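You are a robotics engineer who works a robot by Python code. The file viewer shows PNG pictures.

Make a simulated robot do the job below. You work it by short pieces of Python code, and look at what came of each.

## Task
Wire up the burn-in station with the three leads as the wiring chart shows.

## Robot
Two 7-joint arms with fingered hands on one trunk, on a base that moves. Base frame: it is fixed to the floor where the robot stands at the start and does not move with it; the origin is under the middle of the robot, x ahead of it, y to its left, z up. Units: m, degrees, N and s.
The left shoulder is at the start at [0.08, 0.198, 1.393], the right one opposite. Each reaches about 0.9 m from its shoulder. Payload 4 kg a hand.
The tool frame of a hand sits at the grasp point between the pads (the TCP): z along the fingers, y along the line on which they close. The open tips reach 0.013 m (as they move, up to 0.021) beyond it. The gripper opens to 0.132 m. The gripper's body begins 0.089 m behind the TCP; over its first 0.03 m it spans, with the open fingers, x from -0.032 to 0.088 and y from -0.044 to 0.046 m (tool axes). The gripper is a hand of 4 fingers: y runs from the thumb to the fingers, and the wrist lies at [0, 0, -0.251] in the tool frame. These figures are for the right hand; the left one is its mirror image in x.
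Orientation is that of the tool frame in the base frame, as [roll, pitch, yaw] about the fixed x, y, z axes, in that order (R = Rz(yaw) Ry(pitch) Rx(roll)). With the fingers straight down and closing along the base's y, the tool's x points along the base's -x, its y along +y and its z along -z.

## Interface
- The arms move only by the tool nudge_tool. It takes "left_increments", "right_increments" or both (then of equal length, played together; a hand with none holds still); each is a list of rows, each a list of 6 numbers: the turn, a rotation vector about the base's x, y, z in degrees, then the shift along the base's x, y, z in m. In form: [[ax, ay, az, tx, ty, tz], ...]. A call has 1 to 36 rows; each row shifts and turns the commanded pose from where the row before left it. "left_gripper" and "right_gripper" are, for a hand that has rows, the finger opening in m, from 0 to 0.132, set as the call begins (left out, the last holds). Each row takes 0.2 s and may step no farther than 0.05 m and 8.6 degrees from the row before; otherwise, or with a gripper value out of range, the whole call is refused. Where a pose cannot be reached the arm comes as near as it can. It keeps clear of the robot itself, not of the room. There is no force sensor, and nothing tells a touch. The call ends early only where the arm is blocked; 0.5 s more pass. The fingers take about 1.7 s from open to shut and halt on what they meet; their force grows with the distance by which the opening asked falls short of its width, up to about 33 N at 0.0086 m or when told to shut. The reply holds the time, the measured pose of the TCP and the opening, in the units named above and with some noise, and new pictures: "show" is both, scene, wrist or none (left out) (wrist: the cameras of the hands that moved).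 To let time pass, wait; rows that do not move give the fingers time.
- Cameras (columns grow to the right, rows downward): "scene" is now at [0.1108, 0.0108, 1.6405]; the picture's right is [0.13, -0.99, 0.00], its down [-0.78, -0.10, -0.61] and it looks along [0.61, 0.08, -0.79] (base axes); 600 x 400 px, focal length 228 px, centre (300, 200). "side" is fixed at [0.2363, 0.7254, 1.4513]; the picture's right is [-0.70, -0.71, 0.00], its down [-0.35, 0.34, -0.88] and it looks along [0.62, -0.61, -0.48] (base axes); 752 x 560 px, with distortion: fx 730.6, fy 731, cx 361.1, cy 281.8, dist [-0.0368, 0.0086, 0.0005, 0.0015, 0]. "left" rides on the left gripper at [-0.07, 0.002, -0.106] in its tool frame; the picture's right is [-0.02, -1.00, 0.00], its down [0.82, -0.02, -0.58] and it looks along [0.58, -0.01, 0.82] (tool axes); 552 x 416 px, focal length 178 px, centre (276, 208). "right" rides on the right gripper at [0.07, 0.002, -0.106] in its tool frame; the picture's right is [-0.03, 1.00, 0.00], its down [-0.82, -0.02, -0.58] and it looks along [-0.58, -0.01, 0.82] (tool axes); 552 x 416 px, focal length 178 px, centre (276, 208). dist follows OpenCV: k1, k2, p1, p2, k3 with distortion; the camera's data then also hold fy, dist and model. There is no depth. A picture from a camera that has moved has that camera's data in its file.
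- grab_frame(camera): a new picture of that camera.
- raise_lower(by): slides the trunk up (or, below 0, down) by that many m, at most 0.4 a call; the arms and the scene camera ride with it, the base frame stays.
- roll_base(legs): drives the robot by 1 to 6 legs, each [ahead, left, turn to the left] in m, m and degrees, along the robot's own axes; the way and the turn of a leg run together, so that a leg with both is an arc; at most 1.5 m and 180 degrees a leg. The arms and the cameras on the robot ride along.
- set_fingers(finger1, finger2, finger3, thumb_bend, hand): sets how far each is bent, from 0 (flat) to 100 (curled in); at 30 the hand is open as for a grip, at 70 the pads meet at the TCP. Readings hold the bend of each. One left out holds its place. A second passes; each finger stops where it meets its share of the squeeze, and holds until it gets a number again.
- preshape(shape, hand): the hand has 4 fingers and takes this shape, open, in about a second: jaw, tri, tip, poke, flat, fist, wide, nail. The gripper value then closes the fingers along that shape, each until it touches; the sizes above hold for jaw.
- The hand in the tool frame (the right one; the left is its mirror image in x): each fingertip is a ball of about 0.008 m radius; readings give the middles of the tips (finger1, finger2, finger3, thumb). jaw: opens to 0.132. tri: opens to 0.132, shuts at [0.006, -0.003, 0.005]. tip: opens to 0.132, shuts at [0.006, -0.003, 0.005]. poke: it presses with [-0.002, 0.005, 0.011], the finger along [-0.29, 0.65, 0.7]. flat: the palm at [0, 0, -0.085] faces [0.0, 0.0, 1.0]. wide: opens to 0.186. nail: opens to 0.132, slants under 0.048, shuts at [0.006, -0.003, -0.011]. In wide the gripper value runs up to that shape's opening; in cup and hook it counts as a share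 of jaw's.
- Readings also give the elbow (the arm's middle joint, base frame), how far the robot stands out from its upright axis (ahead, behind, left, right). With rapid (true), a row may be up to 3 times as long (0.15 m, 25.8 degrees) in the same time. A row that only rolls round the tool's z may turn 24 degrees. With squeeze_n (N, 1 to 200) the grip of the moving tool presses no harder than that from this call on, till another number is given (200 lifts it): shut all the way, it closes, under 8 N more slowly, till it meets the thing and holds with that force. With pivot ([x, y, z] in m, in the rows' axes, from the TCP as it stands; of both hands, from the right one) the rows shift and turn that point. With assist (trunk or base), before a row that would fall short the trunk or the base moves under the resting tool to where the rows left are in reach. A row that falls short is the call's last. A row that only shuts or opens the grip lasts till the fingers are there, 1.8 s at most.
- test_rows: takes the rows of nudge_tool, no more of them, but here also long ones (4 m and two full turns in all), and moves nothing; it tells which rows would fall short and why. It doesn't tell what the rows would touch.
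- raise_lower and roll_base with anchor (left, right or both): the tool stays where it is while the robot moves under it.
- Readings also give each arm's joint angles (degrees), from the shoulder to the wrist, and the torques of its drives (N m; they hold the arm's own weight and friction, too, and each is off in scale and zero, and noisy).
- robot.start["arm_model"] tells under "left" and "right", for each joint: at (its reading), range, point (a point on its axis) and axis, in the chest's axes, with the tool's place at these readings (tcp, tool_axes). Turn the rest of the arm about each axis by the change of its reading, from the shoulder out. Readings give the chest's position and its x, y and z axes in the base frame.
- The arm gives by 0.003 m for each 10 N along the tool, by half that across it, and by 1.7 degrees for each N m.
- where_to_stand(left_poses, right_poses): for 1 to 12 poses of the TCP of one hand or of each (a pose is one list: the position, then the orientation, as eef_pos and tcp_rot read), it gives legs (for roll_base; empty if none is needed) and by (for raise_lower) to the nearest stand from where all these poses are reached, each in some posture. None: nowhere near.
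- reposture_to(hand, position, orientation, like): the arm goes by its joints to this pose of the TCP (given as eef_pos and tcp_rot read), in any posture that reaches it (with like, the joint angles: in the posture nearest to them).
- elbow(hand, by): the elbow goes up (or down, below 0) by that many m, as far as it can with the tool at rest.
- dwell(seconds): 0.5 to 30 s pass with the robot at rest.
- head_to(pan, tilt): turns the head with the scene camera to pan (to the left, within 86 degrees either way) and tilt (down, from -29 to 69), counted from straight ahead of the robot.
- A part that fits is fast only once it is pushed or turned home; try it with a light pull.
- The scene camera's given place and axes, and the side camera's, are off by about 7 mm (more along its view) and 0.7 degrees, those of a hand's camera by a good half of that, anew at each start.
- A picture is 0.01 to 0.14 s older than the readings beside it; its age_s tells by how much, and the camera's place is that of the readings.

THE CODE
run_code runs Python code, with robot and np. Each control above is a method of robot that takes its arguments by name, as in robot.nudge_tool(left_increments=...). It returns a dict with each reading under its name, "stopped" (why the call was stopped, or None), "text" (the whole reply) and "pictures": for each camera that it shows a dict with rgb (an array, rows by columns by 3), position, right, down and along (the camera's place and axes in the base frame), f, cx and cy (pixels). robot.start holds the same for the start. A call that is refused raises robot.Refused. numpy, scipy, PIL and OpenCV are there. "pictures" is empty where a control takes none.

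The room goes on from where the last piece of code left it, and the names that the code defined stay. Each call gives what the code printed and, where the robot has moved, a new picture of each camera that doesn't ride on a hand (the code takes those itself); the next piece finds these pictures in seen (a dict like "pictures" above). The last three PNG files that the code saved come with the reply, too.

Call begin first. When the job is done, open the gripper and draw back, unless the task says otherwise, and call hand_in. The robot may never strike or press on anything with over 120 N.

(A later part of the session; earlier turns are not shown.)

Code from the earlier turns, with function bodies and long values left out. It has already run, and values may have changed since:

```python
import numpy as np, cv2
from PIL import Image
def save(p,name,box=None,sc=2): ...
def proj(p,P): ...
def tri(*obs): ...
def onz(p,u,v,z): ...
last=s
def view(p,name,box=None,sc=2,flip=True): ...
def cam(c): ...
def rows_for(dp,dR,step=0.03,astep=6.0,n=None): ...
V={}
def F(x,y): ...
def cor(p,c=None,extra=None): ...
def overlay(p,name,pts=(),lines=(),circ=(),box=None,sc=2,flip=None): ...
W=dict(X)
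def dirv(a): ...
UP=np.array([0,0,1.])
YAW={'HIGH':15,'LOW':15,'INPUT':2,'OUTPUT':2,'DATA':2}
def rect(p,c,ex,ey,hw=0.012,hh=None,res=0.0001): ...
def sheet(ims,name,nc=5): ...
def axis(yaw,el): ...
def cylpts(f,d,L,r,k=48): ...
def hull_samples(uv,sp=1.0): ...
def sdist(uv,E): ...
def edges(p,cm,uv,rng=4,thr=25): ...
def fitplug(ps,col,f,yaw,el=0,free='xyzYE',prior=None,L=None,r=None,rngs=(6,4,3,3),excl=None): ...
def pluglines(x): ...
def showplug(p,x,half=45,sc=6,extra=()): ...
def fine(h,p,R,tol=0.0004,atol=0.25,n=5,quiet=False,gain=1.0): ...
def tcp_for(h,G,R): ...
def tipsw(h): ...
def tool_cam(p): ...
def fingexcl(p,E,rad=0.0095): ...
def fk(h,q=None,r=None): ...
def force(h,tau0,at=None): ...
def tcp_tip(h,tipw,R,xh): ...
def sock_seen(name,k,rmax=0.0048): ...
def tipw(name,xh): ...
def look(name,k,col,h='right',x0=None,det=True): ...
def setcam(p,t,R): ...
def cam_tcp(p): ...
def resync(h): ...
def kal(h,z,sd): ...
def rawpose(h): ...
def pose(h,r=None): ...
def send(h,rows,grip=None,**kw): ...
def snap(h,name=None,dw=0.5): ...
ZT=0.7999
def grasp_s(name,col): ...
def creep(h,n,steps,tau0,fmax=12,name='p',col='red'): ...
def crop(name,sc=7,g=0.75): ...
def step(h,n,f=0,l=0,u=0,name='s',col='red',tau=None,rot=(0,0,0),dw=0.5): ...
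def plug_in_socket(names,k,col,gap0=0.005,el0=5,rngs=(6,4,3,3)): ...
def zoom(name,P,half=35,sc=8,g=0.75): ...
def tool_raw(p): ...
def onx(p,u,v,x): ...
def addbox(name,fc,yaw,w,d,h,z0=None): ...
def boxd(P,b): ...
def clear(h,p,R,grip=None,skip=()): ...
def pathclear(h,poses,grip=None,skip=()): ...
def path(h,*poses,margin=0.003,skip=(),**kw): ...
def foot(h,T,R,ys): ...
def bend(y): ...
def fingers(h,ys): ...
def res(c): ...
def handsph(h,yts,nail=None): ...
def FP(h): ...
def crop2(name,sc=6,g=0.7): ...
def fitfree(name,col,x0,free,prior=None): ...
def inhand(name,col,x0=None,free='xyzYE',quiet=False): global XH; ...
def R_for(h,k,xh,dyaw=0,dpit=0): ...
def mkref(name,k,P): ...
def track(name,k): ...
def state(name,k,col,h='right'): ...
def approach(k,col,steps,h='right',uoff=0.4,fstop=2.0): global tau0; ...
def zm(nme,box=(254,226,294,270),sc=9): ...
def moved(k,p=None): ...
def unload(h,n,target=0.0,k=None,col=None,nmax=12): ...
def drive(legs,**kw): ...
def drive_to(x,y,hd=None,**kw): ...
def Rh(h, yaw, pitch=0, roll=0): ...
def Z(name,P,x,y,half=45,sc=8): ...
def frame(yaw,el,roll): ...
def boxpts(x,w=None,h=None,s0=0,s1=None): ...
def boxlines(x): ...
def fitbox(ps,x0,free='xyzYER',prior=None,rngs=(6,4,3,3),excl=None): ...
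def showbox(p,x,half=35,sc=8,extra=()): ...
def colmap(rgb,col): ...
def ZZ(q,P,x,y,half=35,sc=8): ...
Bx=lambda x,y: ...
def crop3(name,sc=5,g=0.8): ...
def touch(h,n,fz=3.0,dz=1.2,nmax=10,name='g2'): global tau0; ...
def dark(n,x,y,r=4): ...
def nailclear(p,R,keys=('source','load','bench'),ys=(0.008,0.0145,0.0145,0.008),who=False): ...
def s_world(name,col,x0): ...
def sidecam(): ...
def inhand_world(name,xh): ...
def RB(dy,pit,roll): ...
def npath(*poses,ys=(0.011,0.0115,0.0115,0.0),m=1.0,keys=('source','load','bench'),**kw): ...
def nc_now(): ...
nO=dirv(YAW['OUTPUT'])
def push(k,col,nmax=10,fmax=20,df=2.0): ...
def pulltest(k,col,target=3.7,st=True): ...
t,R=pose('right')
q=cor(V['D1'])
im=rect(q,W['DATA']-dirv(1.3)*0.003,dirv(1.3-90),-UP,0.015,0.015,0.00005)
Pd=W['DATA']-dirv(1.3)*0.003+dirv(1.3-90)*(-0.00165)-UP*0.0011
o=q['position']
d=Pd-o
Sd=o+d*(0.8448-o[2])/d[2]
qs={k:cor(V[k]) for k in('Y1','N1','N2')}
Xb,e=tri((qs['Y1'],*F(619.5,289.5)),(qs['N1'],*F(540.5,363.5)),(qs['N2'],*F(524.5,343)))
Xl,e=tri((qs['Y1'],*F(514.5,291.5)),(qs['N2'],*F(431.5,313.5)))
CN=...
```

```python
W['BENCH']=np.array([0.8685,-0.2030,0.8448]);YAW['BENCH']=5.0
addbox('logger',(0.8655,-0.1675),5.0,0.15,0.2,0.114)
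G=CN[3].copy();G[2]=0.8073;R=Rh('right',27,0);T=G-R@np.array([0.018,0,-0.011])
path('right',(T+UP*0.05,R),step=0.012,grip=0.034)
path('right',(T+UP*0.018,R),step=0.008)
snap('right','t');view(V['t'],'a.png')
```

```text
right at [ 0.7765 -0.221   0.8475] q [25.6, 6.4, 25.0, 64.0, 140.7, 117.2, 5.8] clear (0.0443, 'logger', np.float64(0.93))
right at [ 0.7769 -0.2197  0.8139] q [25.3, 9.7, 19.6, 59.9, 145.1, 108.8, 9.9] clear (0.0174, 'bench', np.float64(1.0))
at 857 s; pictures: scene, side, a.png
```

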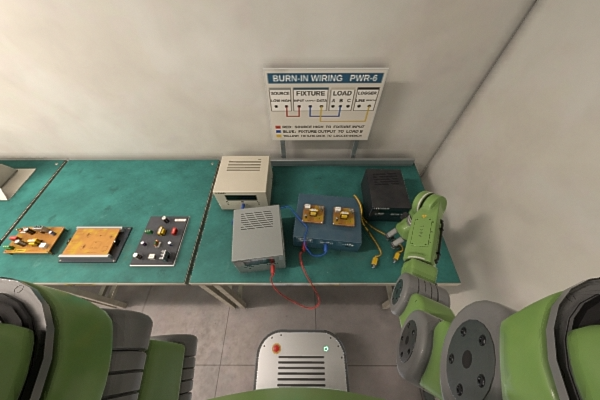

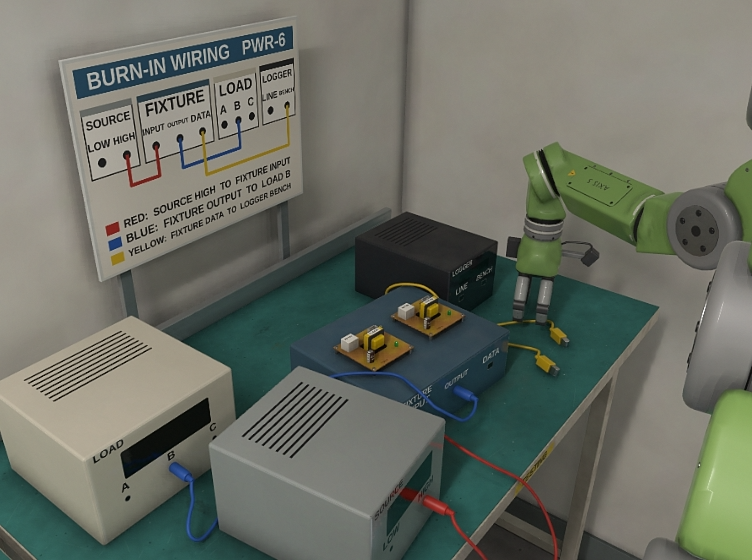

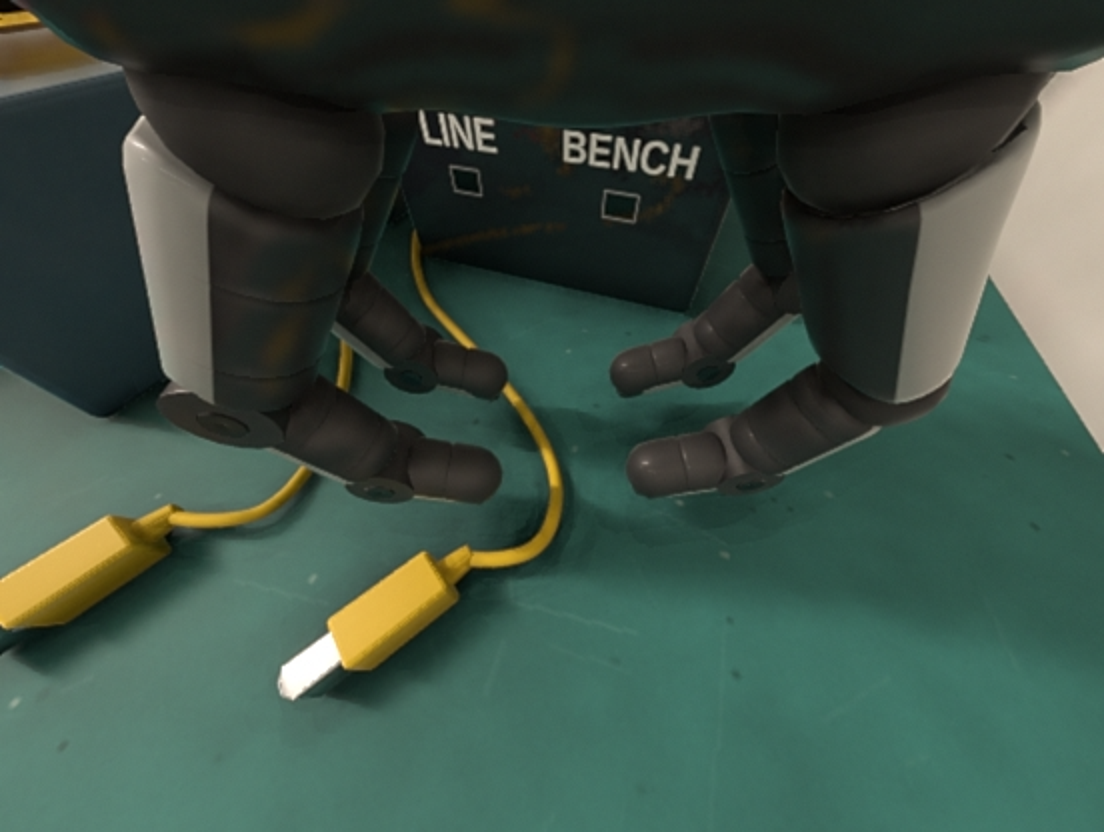

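```python
R=Rh('right',30,0);T=G+dirv(120)*0.004-R@np.array([0.018,0,-0.011])
path('right',(T+UP*0.004,R),step=0.004,skip=('bench',))
touch('right',dirv(30),fz=2.0,dz=1.2,nmax=7)
view(V['g2'],'a.png')
send('right',[[0]*6]*9,grip=0.0,squeeze_n=10);print(last['right_fingertips'])
snap('right','t');view(V['t'],'b.png')
```

```text
right at [ 0.7742 -0.2157  0.8001] q [25.1, 9.5, 18.4, 59.4, 146.7, 106.1, 9.0] clear (0.0369, 'logger', np.float64(0.07))
g2 tcp [ 0.7743 -0.2152  0.7993] F [-0.5  0.3  0.9] [-18.   25.2 -11.3 -17.7 -26.1 -10.5]
g2 tcp [ 0.7743 -0.2157  0.7979] F [-0.5  0.4  0.5] [-18.   25.2 -11.3 -17.7 -26.1 -10.5]
g2 tcp [ 0.7741 -0.2159  0.7969] F [-0.8  0.4  1. ] [-18.   25.2 -11.3 -17.7 -26.1 -10.5]
g2 tcp [ 0.7743 -0.2155  0.7965] F [-1.3  0.5  3.3] [-18.   25.2 -11.3 -17.7 -26.1 -10.5]
[[0.018, 0.0043, -0.0094], [-0.0178, 0.006, -0.0097], [-0.0182, -0.0081, -0.0098], [0.0177, -0.0088, -0.01]]
at 866 s; pictures: scene, side, a.png, b.png
```

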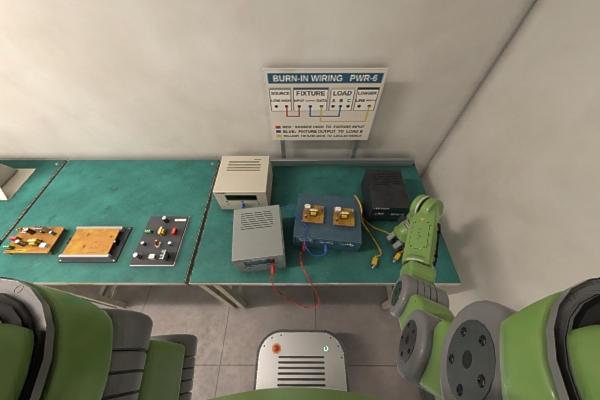

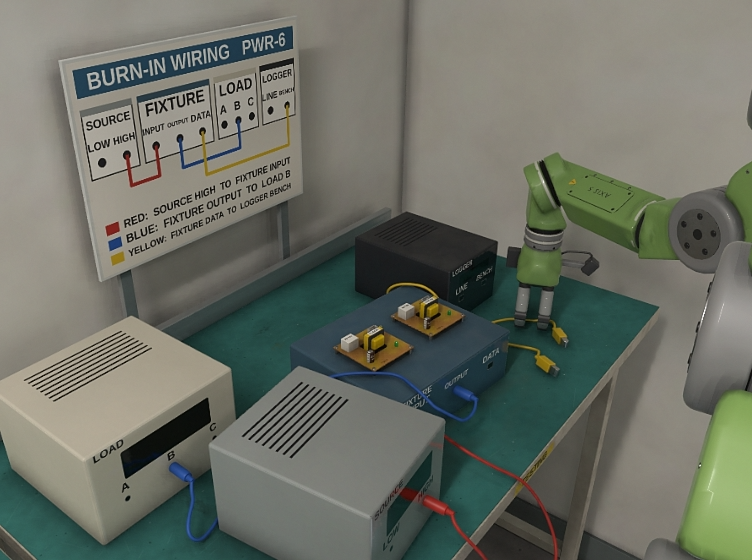

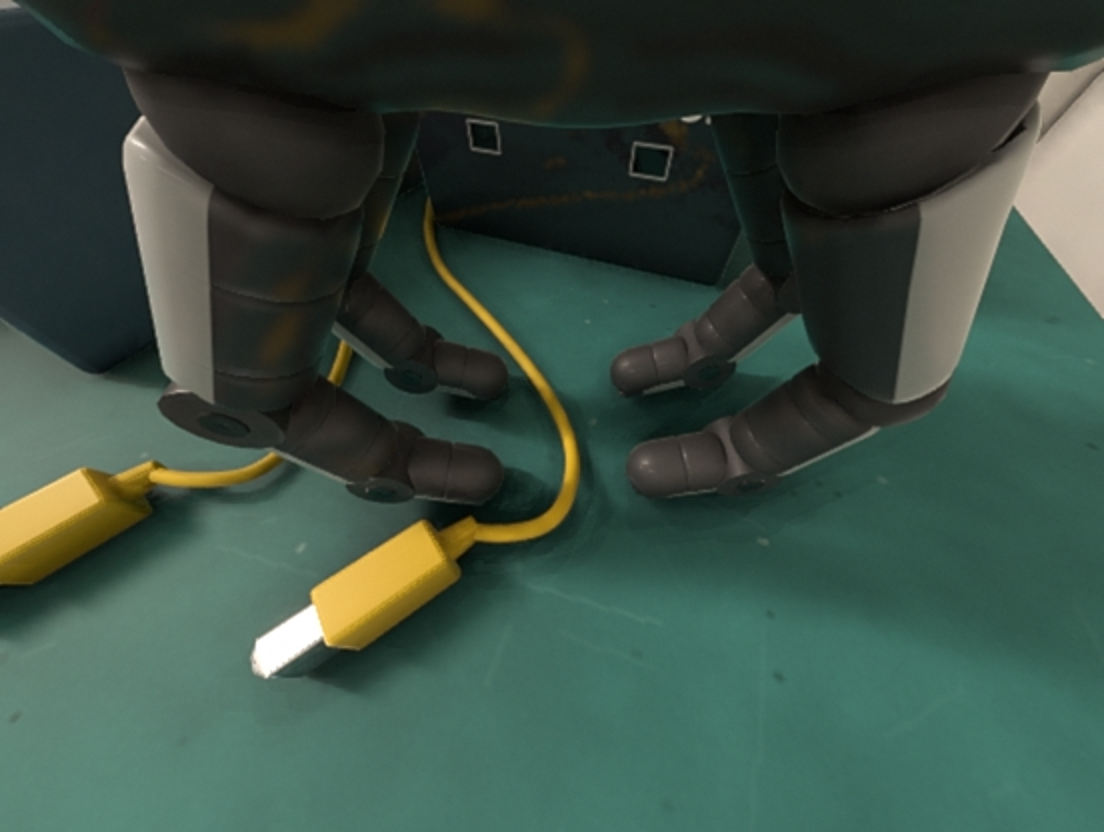

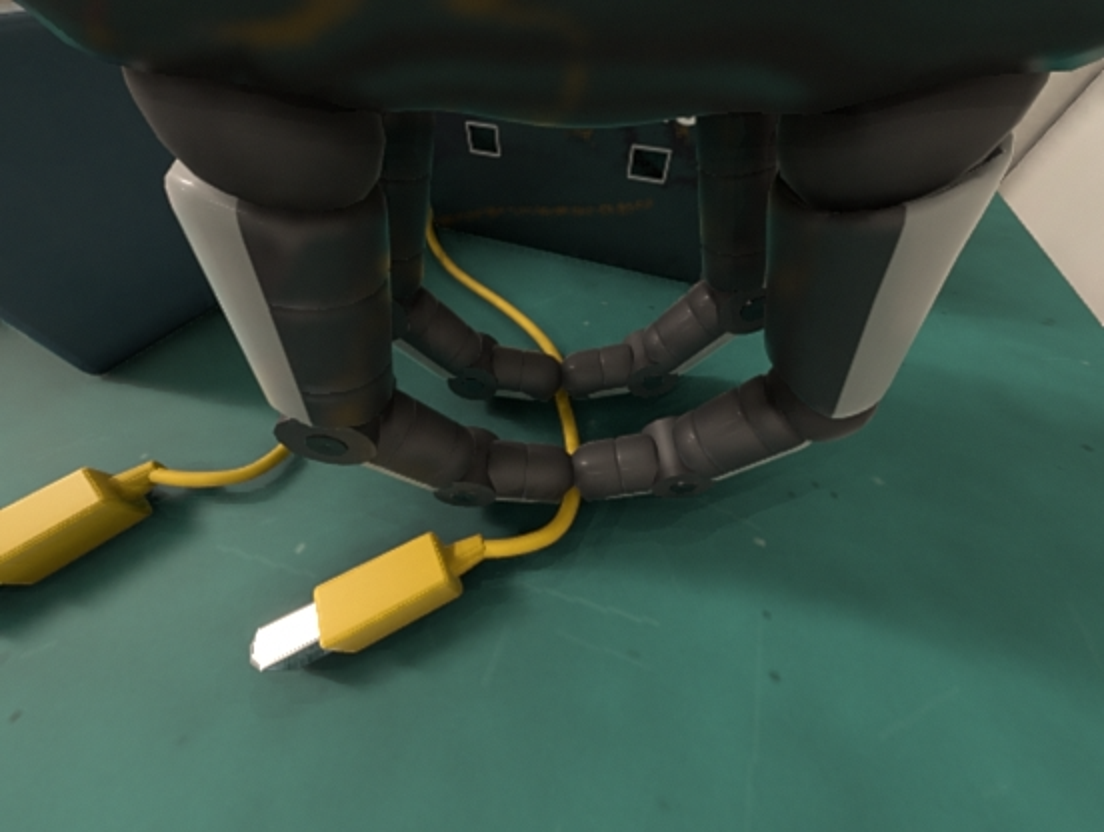

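```python
p0,R0=pose('right');dP=dirv(150);ims=[]
def both(name,hb=(246,40,456,200),sb=(500,260,620,380)):
    snap('right',name,0.7);s=cam('side');V[name+'_s']=dict(s,h='side')
    a=Image.fromarray(V[name]['rgb']).crop(hb).rotate(180);a=a.resize((int(a.width*480/a.height),480),Image.BICUBIC)
    b=Image.fromarray(s['rgb']).crop(sb).resize((480,480),Image.BICUBIC)
    return np.hstack([np.array(a),np.array(b)])
for i,(a,z) in enumerate([(0.004,0.025),(0.014,0.045),(0.028,0.06)]):
    path('right',(p0+dP*a+UP*z,R0),step=0.003,skip=('bench',));ims.append(both(f'u{i}'))
save(np.vstack(ims),'a.png',sc=1)
```

```text
right at [ 0.7709 -0.214   0.8214] q [25.1, 6.7, 21.8, 62.7, 144.0, 111.3, 6.5] clear (0.0397, 'logger', np.float64(0.07))
right at [ 0.7619 -0.2084  0.842 ] q [24.9, 2.3, 25.7, 67.4, 141.2, 116.8, 3.8] clear (0.047, 'logger', np.float64(0.07))
right at [ 0.7506 -0.2016  0.8575] q [24.5, -1.1, 29.3, 70.4, 138.2, 122.6, 1.0] clear (0.0581, 'logger', np.float64(0.07))
at 874 s; pictures: scene, side, a.png
```

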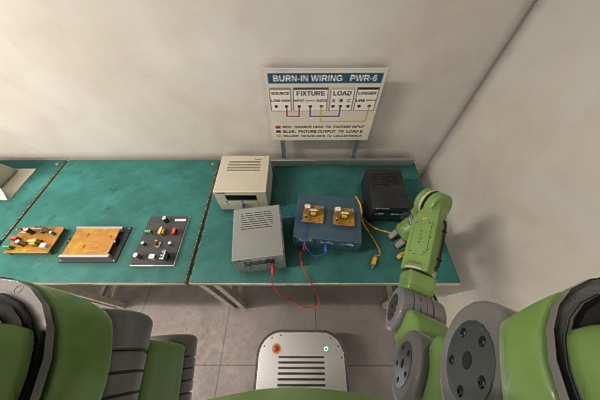

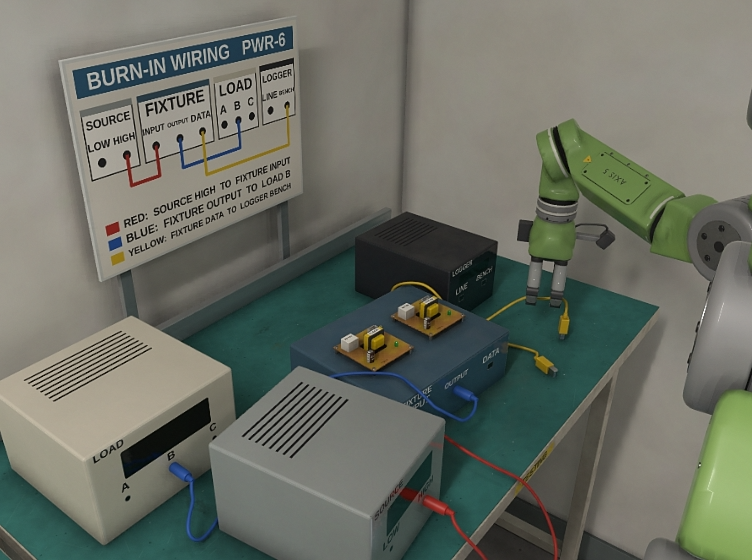

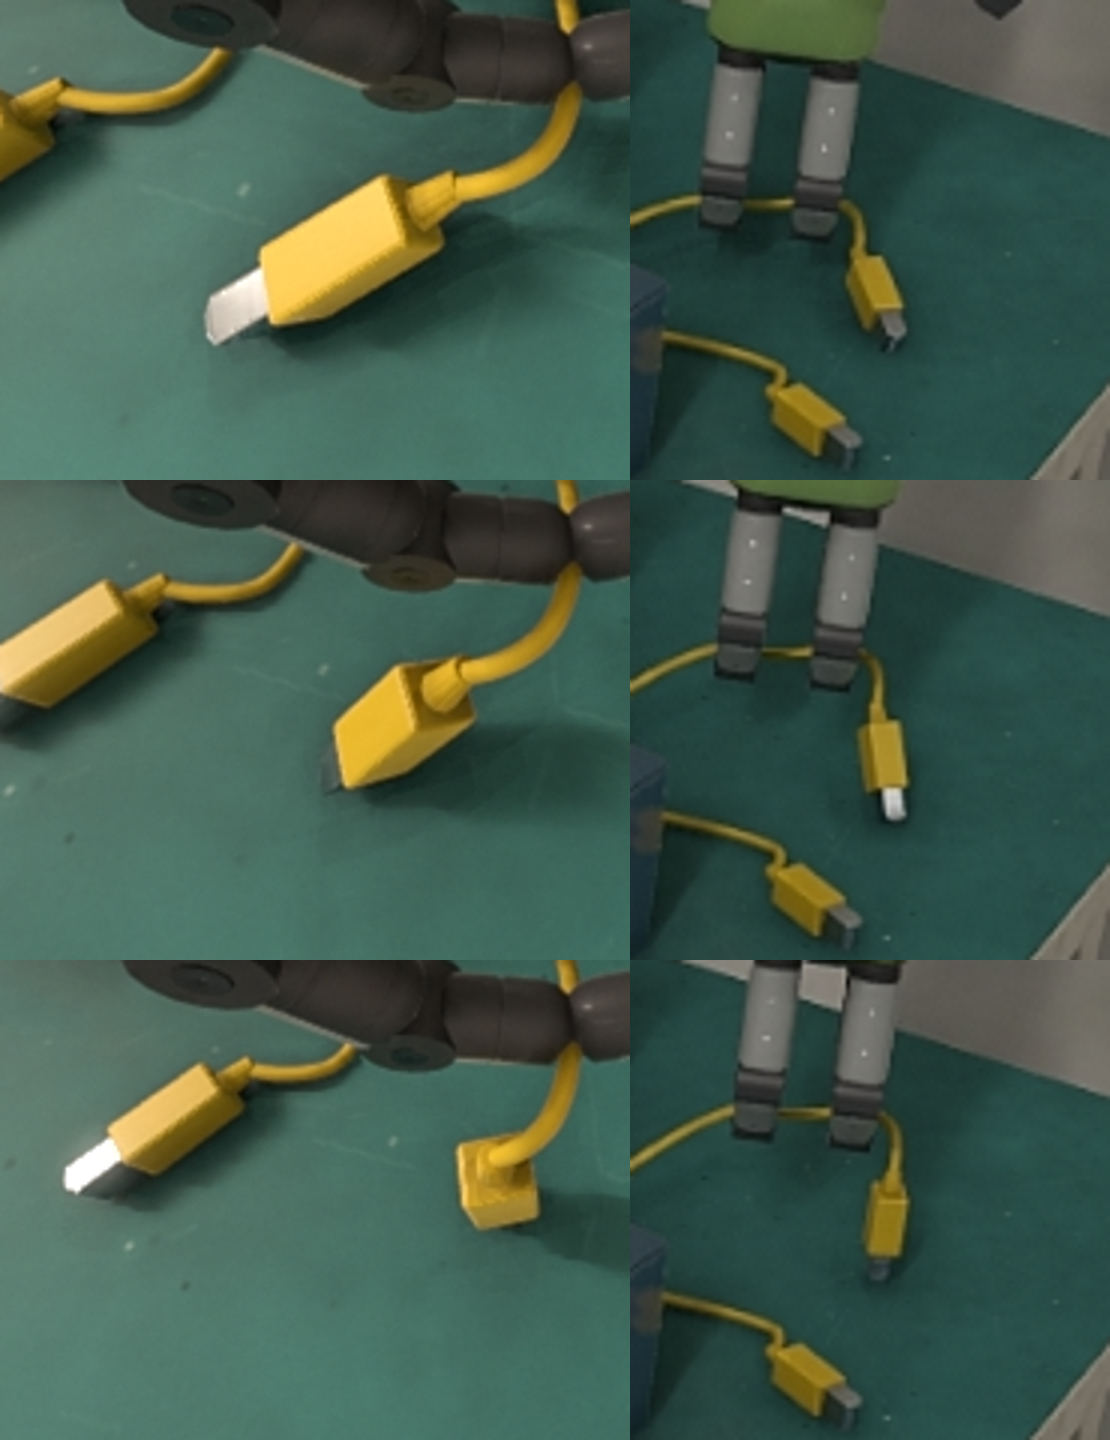

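```python
qh=cor(V['u2']);qs_=cor(V['u2_s'])
Pb,e=tri((qh,290.3,131.7),(qs_,565.2,316.7));print(Pb,e)
cs=[onz(qh,456-a/3,200-(b-960)/3,Pb[2]) for a,b in[(458,1147),(523,1135),(538,1183),(470,1197)]]
for i in range(4):
    d=cs[(i+1)%4]-cs[i];print(round(np.linalg.norm(d)*1000,1),round(np.degrees(np.arctan2(d[1],d[0])),1))
print('tip',onz(qs_,500+(878-630)/4,260+(1277-960)/4,ZT))
a=overlay(qh,None,box=(260,100,320,160),sc=12);b=overlay(qs_,None,box=(535,292,595,352),sc=12);sheet([a,b],'a.png',nc=2)
```

```text
[ 0.7122 -0.2091  0.8442] [0.0012, 0.0012]
13.4 -51.6
9.7 -132.7
13.4 129.1
9.8 47.3
tip [ 0.7137 -0.2118  0.7999]
at 874 s; pictures: a.png
```

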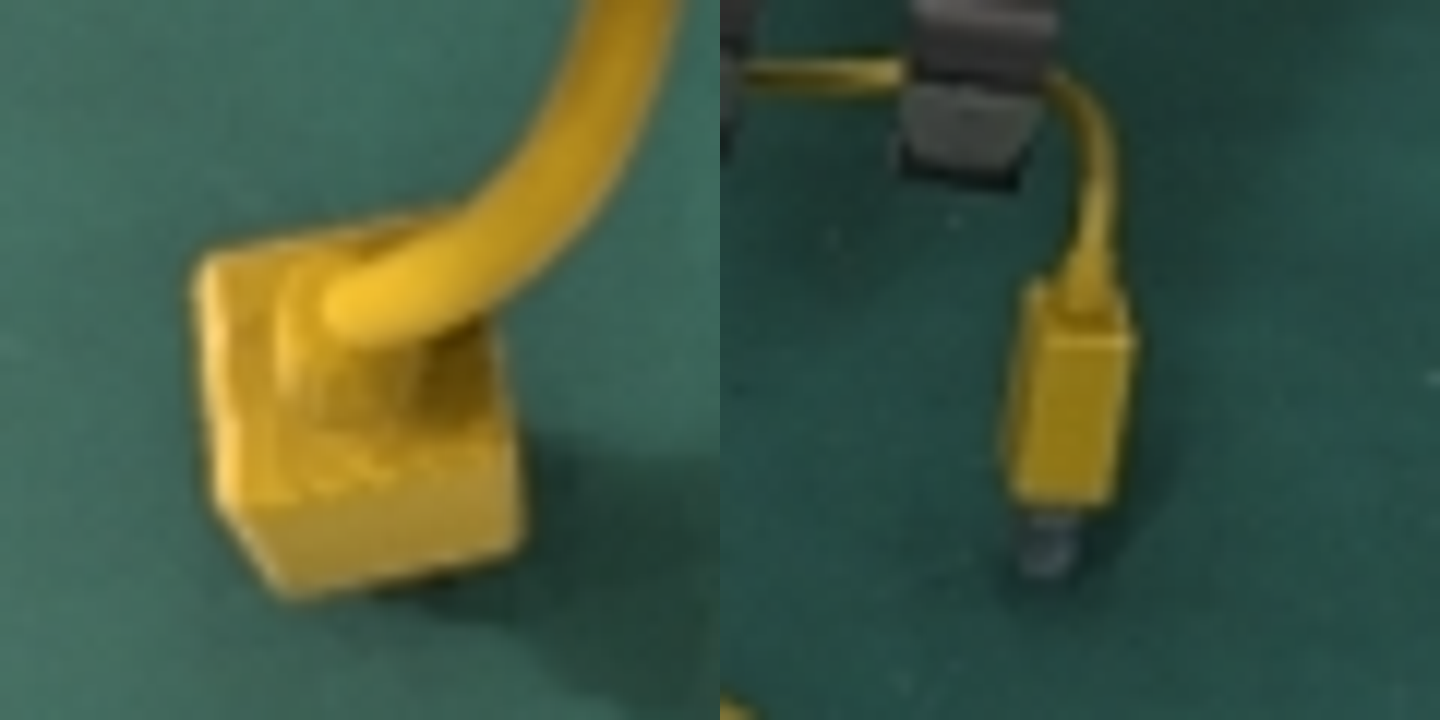

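```python
p0,R0=pose('right');ims=[]
pts=[(p0-UP*0.004,),(p0+dirv(38)*0.02-UP*0.011,),(p0+dirv(35)*0.038-UP*0.028,)]
for i,(P,) in enumerate(pts):
    path('right',(P,R0),step=0.002,skip=('bench',));ims.append(both(f'v{i}',hb=(206,20,416,180)))
save(np.vstack(ims),'a.png',sc=1)
```

```text
right at [ 0.7503 -0.2013  0.8536] q [24.4, -1.0, 28.7, 70.2, 138.7, 121.6, 1.6] clear (0.0677, 'logger', np.float64(0.07))
right at [ 0.7664 -0.1897  0.8465] q [22.4, 2.9, 26.2, 67.0, 140.3, 118.9, 5.1] clear (0.051, 'logger', np.float64(1.0))
right at [ 0.7817 -0.1798  0.8293] q [20.6, 6.9, 22.4, 63.3, 143.2, 113.6, 9.8] clear (0.0348, 'logger', np.float64(1.0))
at 882 s; pictures: scene, side, a.png
```

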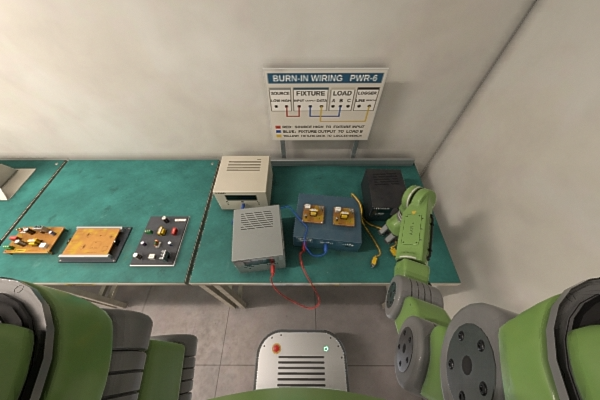

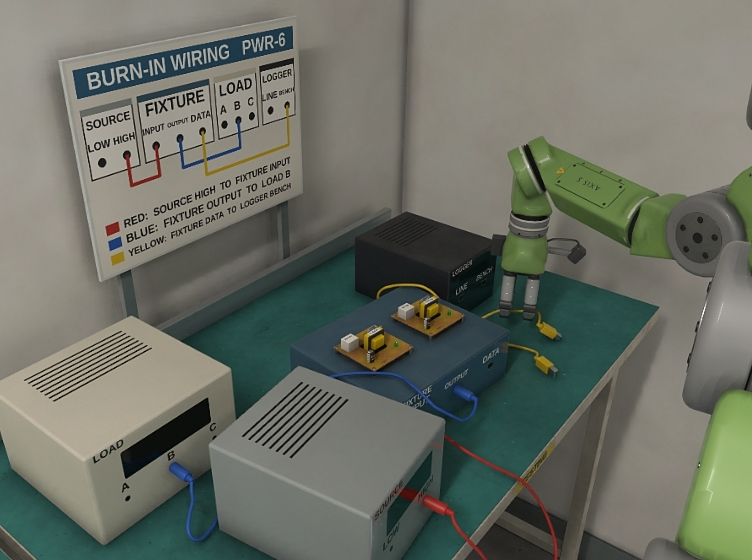

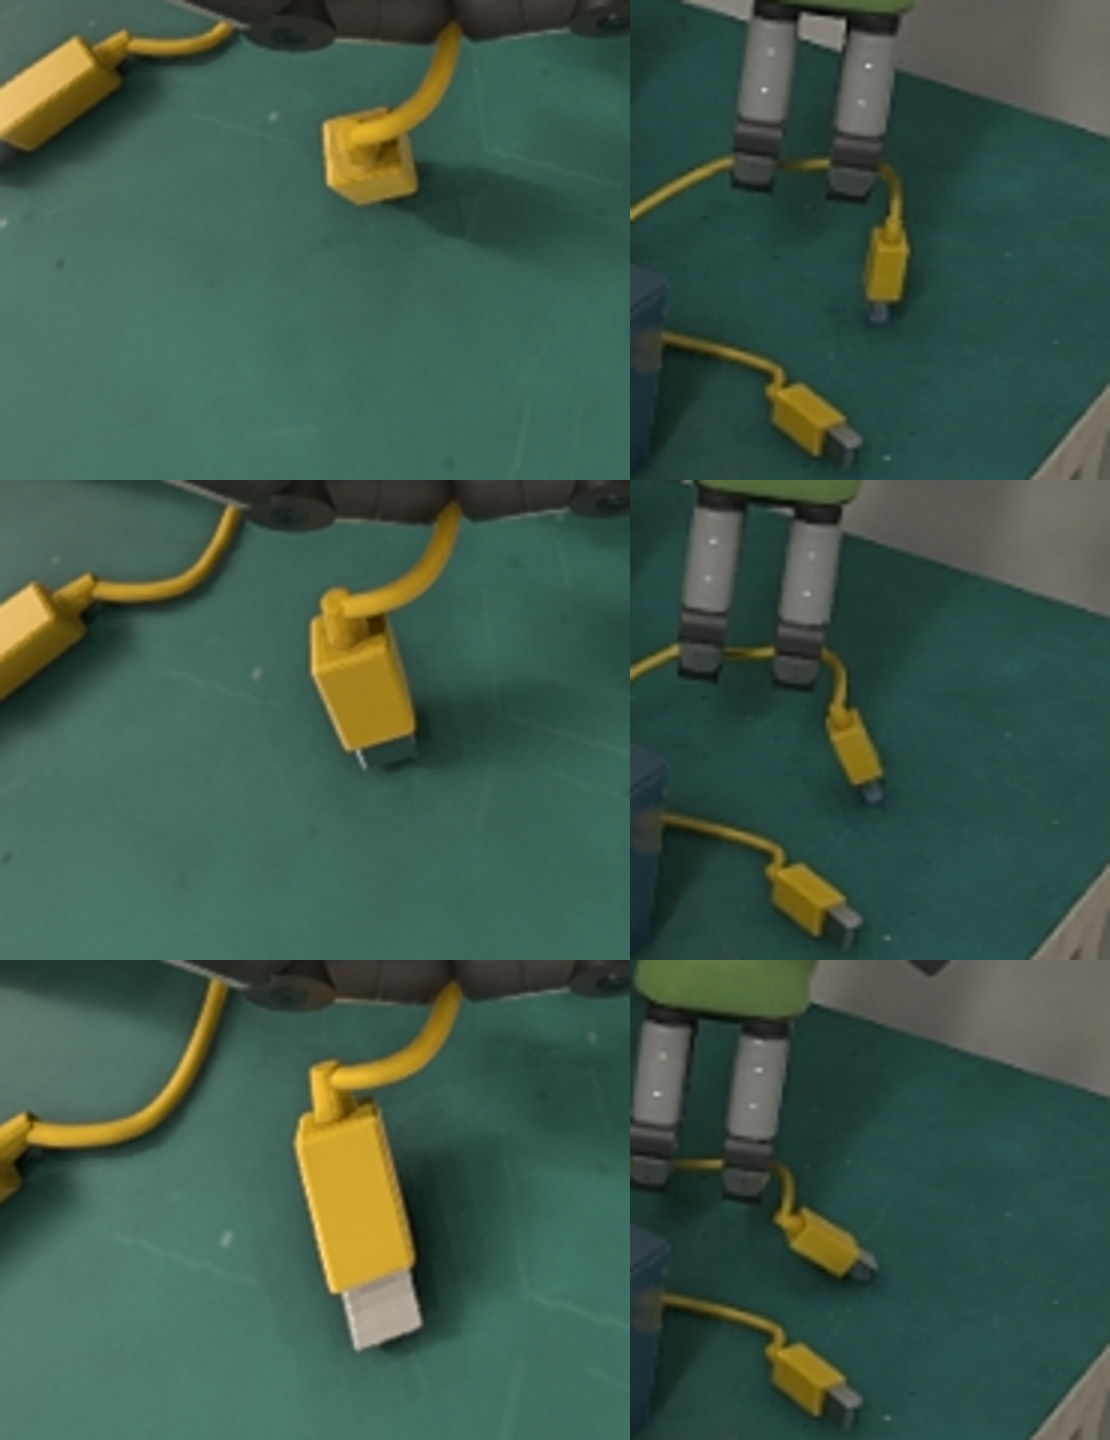

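```python
p0,R0=pose('right');ims=[]
pts=[p0+dirv(340)*0.012-UP*0.014,p0+dirv(340)*0.012+dirv(295)*0.035-UP*0.022,p0+dirv(340)*0.012+dirv(295)*0.035+dirv(268)*0.05-UP*0.023]
for i,P in enumerate(pts):
    path('right',(P,R0),step=0.002,skip=('bench',));ims.append(both(f'w{i}',hb=(236,40,446,200),sb=(490,240,610,360)))
save(np.vstack(ims),'a.png',sc=1)
```

```text
right at [ 0.7931 -0.1838  0.8153] q [20.8, 10.9, 19.1, 59.2, 145.6, 109.0, 11.9] clear (0.0203, 'logger', np.float64(1.0))
right at [ 0.8083 -0.2151  0.8065] q [23.9, 17.8, 15.2, 52.6, 148.1, 103.8, 11.3] clear (0.0064, 'logger', np.float64(1.0))
right at [ 0.8062 -0.2658  0.8062] q [29.8, 22.2, 13.4, 48.2, 149.1, 101.5, 6.4] clear (0.006, 'logger', np.float64(0.07))
at 896 s; pictures: scene, side, a.png
```

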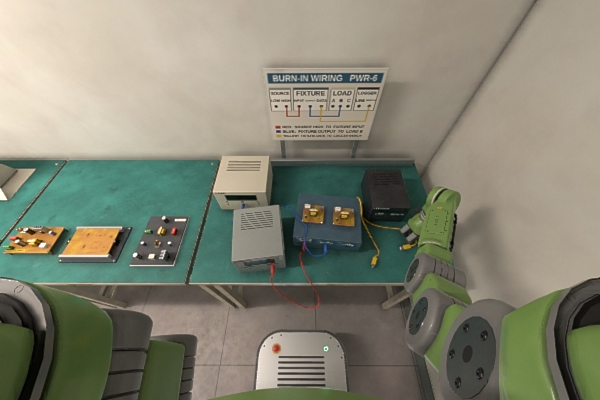

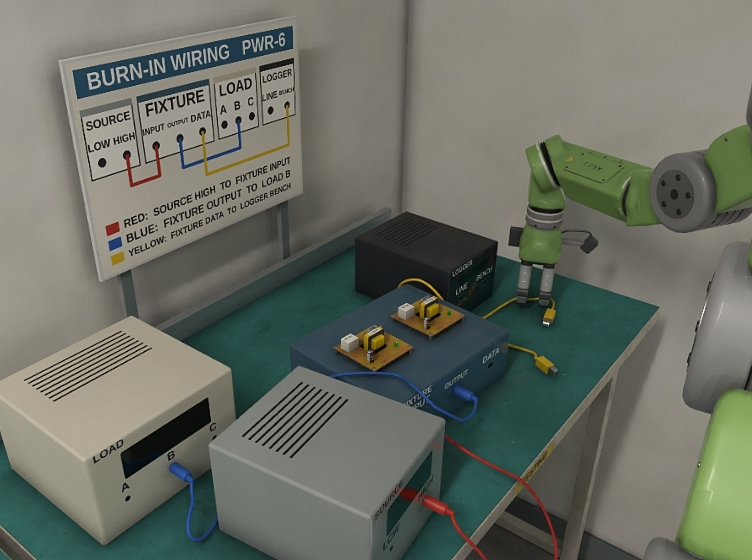

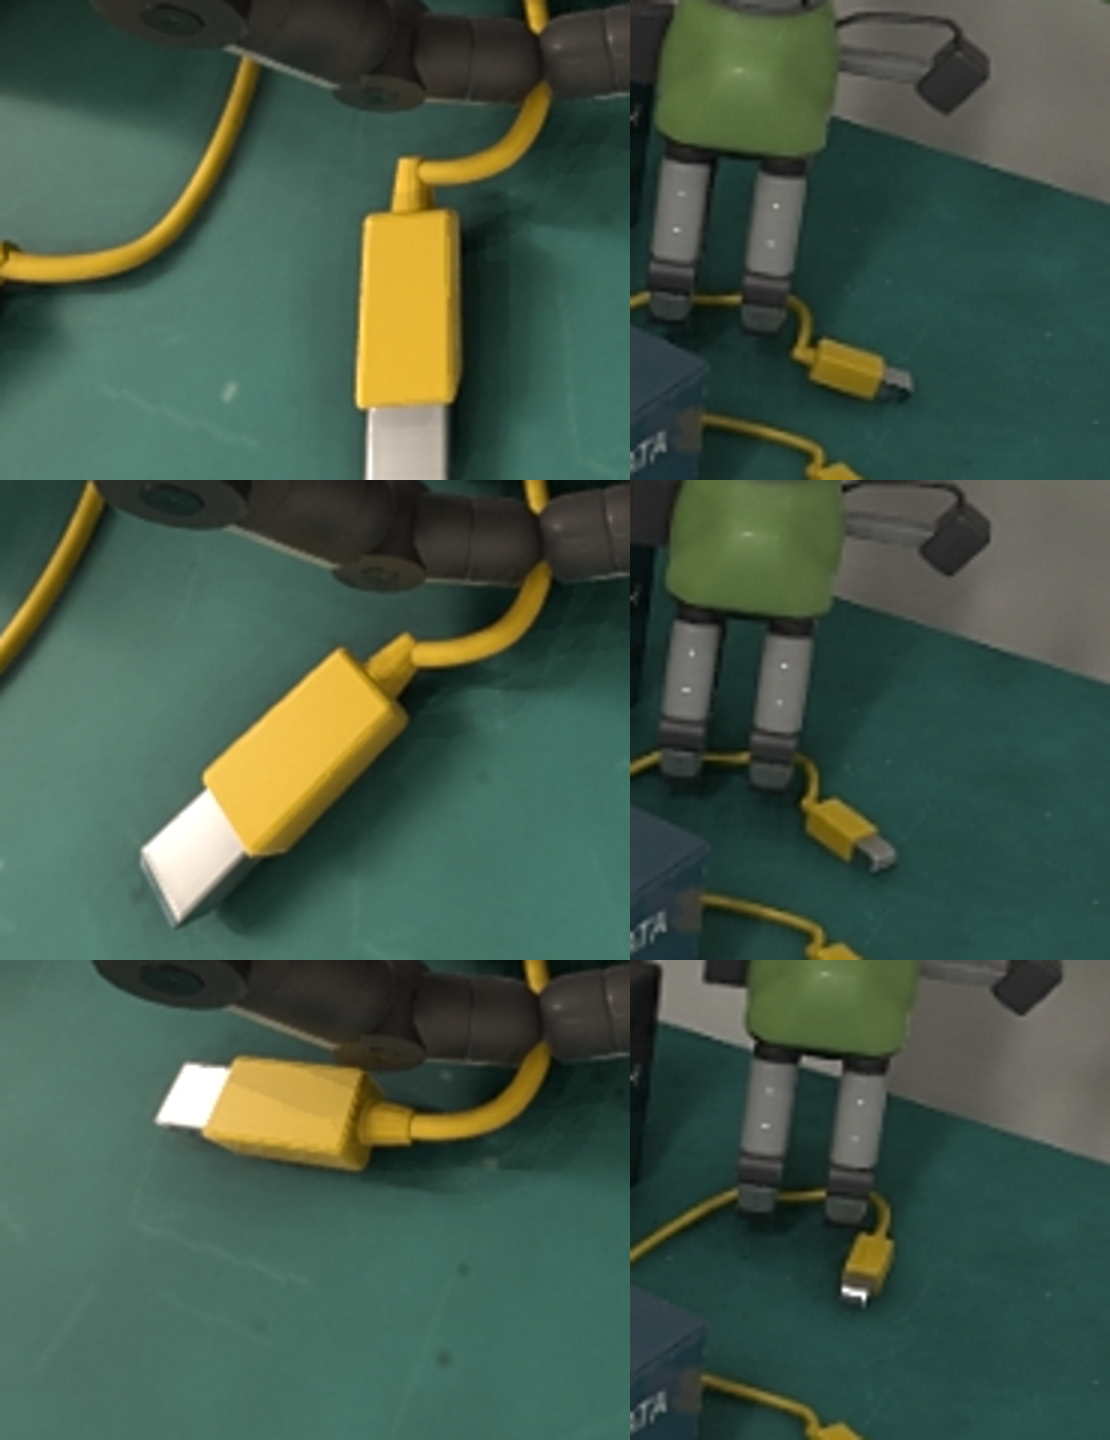

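```python
p0,R0=pose('right');send('right',rows_for([0,0,-0.005],[0,0,0],step=0.002));send('right',[[0]*6]*6,grip=0.016)
send('right',rows_for(UP*0.04+[-0.01,0,0],[0,0,0],step=0.005))
snap('right','t',1.0);view(V['t'],'a.png')
```

```text
at 903 s; pictures: scene, side, a.png
```

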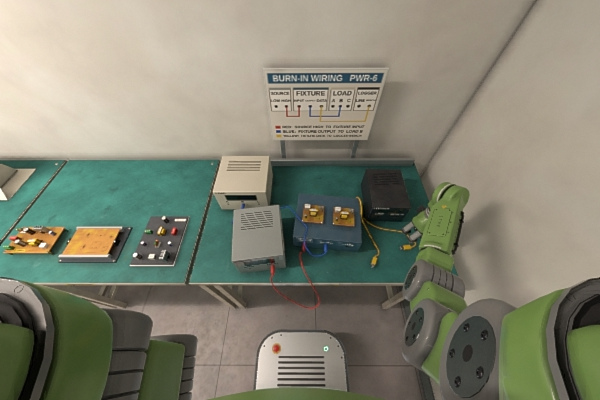

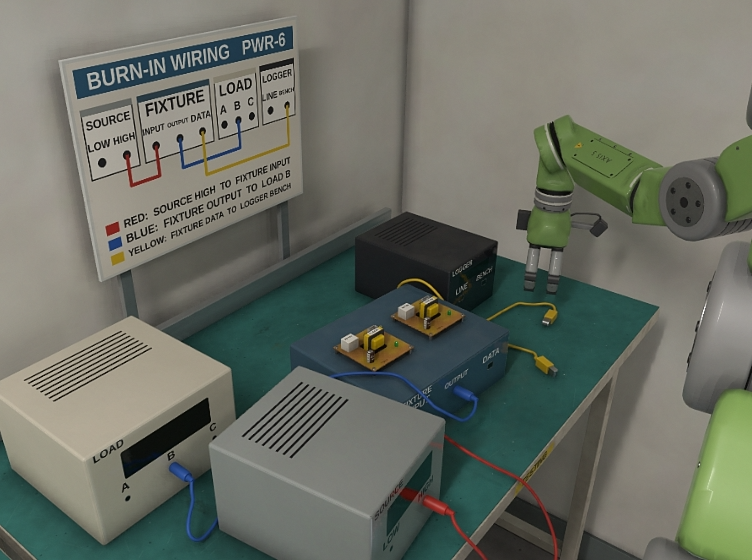

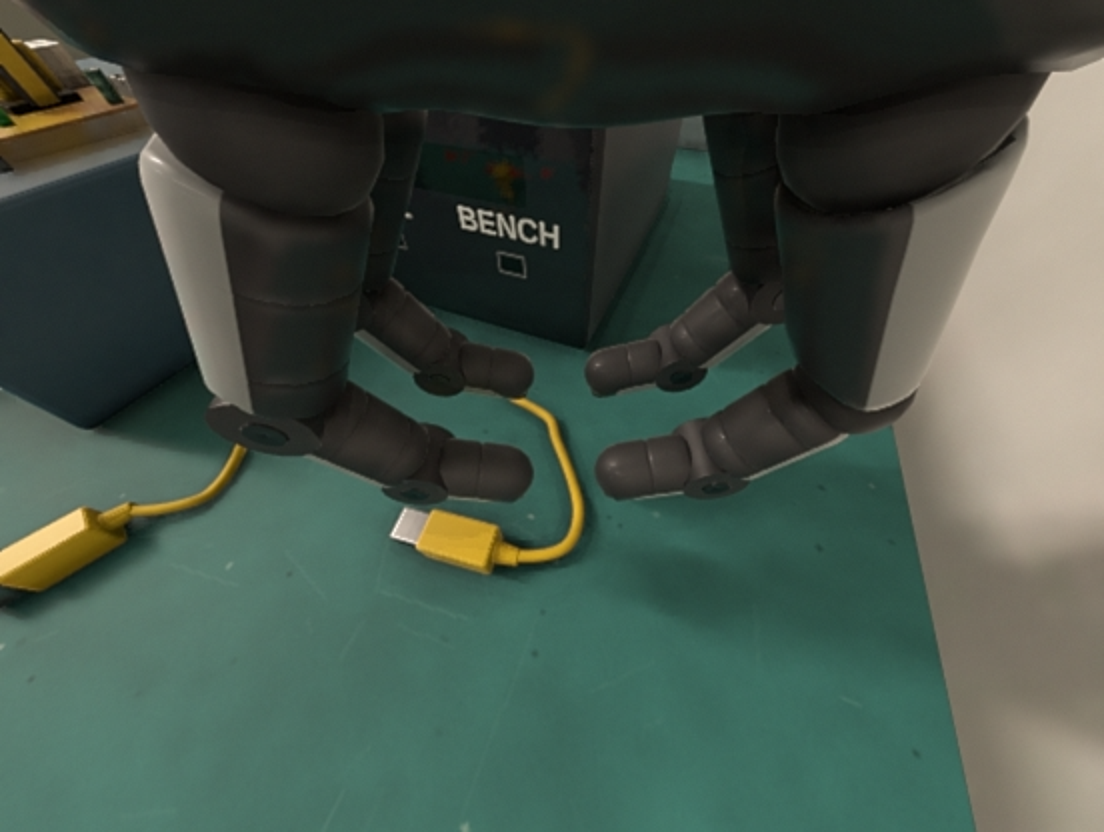

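```python
V['yA']=V['t'];q=cor(V['yA'])
f0=onz(q,*F(424,528),0.812);f1=onz(q,*F(492,545),0.812);d=f0-f1;yw=np.degrees(np.arctan2(d[1],d[0]));print(f0,f1,yw)
R=Rh('right',yw,-3);T=f0-dirv(yw)*0.035;T[2]=0.835
path('right',(T+UP*0.01,R),step=0.012,grip=0.03)
snap('right','yB',1.0);view(V['yB'],'a.png',box=(176,120,376,270),sc=5)
```

```text
[ 0.7543 -0.2332  0.812 ] [ 0.761  -0.2585  0.812 ] 104.88372471483464
right at [ 0.7608 -0.2675  0.8457] q [30.7, 2.8, 31.6, 59.3, 141.2, 112.1, -74.9] clear (0.0297, 'logger', np.float64(0.64))
at 907 s; pictures: scene, side, a.png
```

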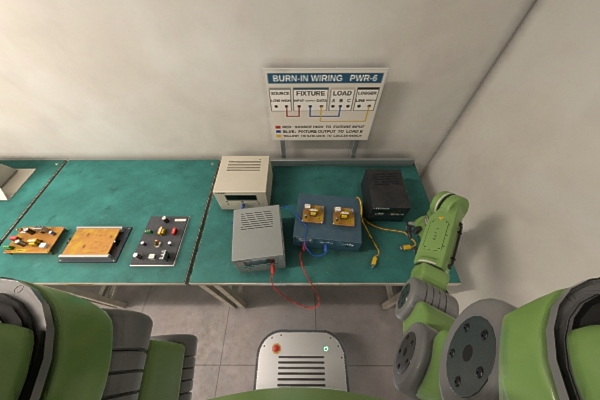

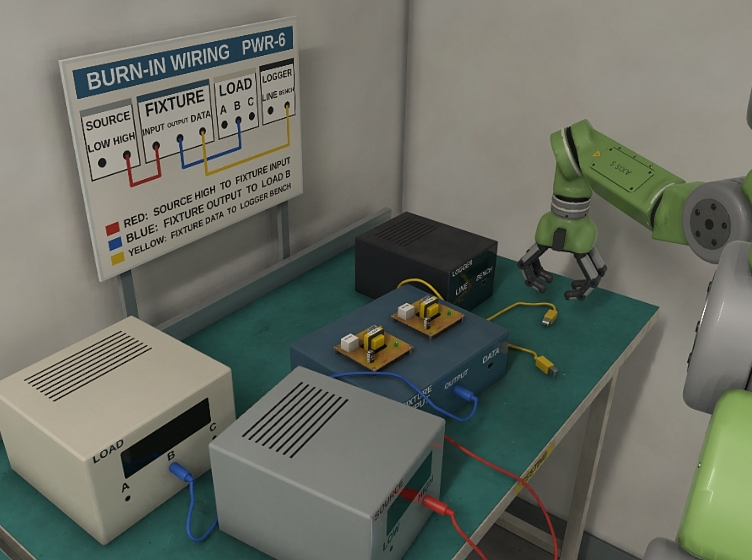

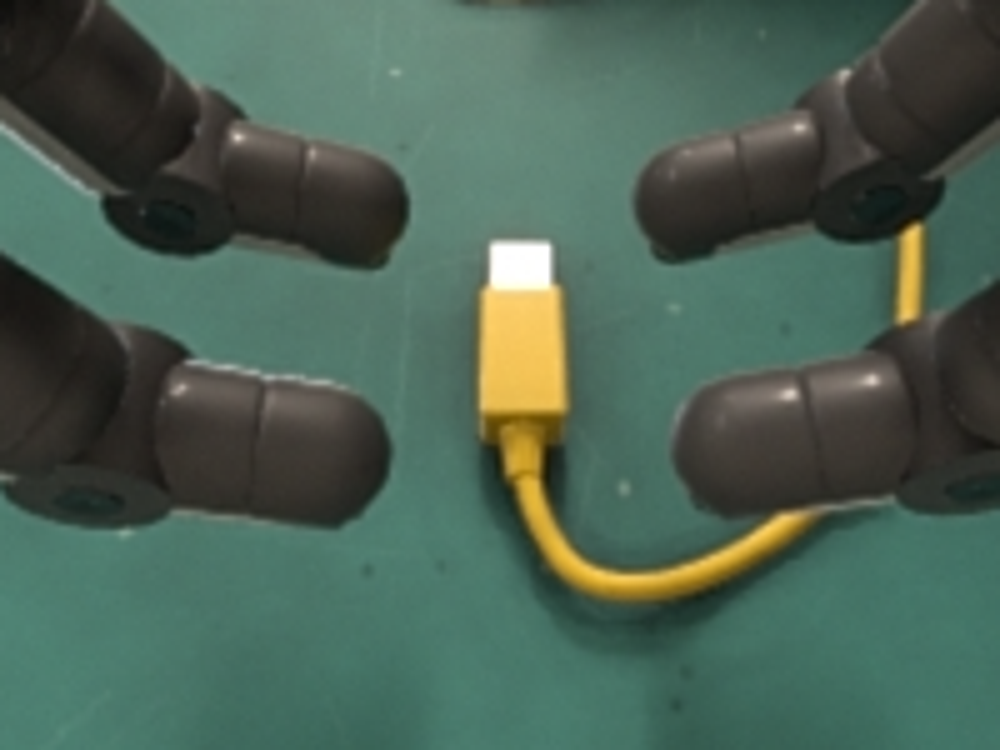

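```python
qA=cor(V['yA']);qB=cor(V['yB'])
def zz(q,c,half=32,sc=14,lines=()):
    u,v=[int(a) for a in proj(q,c)];print('box',u-half,v-half,u+half,v+half)
    return overlay(q,None,lines=lines,box=(u-half,v-half,u+half,v+half),sc=sc),(u+half,v+half,sc)
c=f0-dirv(yw)*0.008-UP*0.005
a,ka=zz(qA,c);b,kb=zz(qB,c);sheet([a,b],'a.png',nc=2)
```

```text
box 296 115 360 179
box 239 170 303 234
at 907 s; pictures: a.png
```

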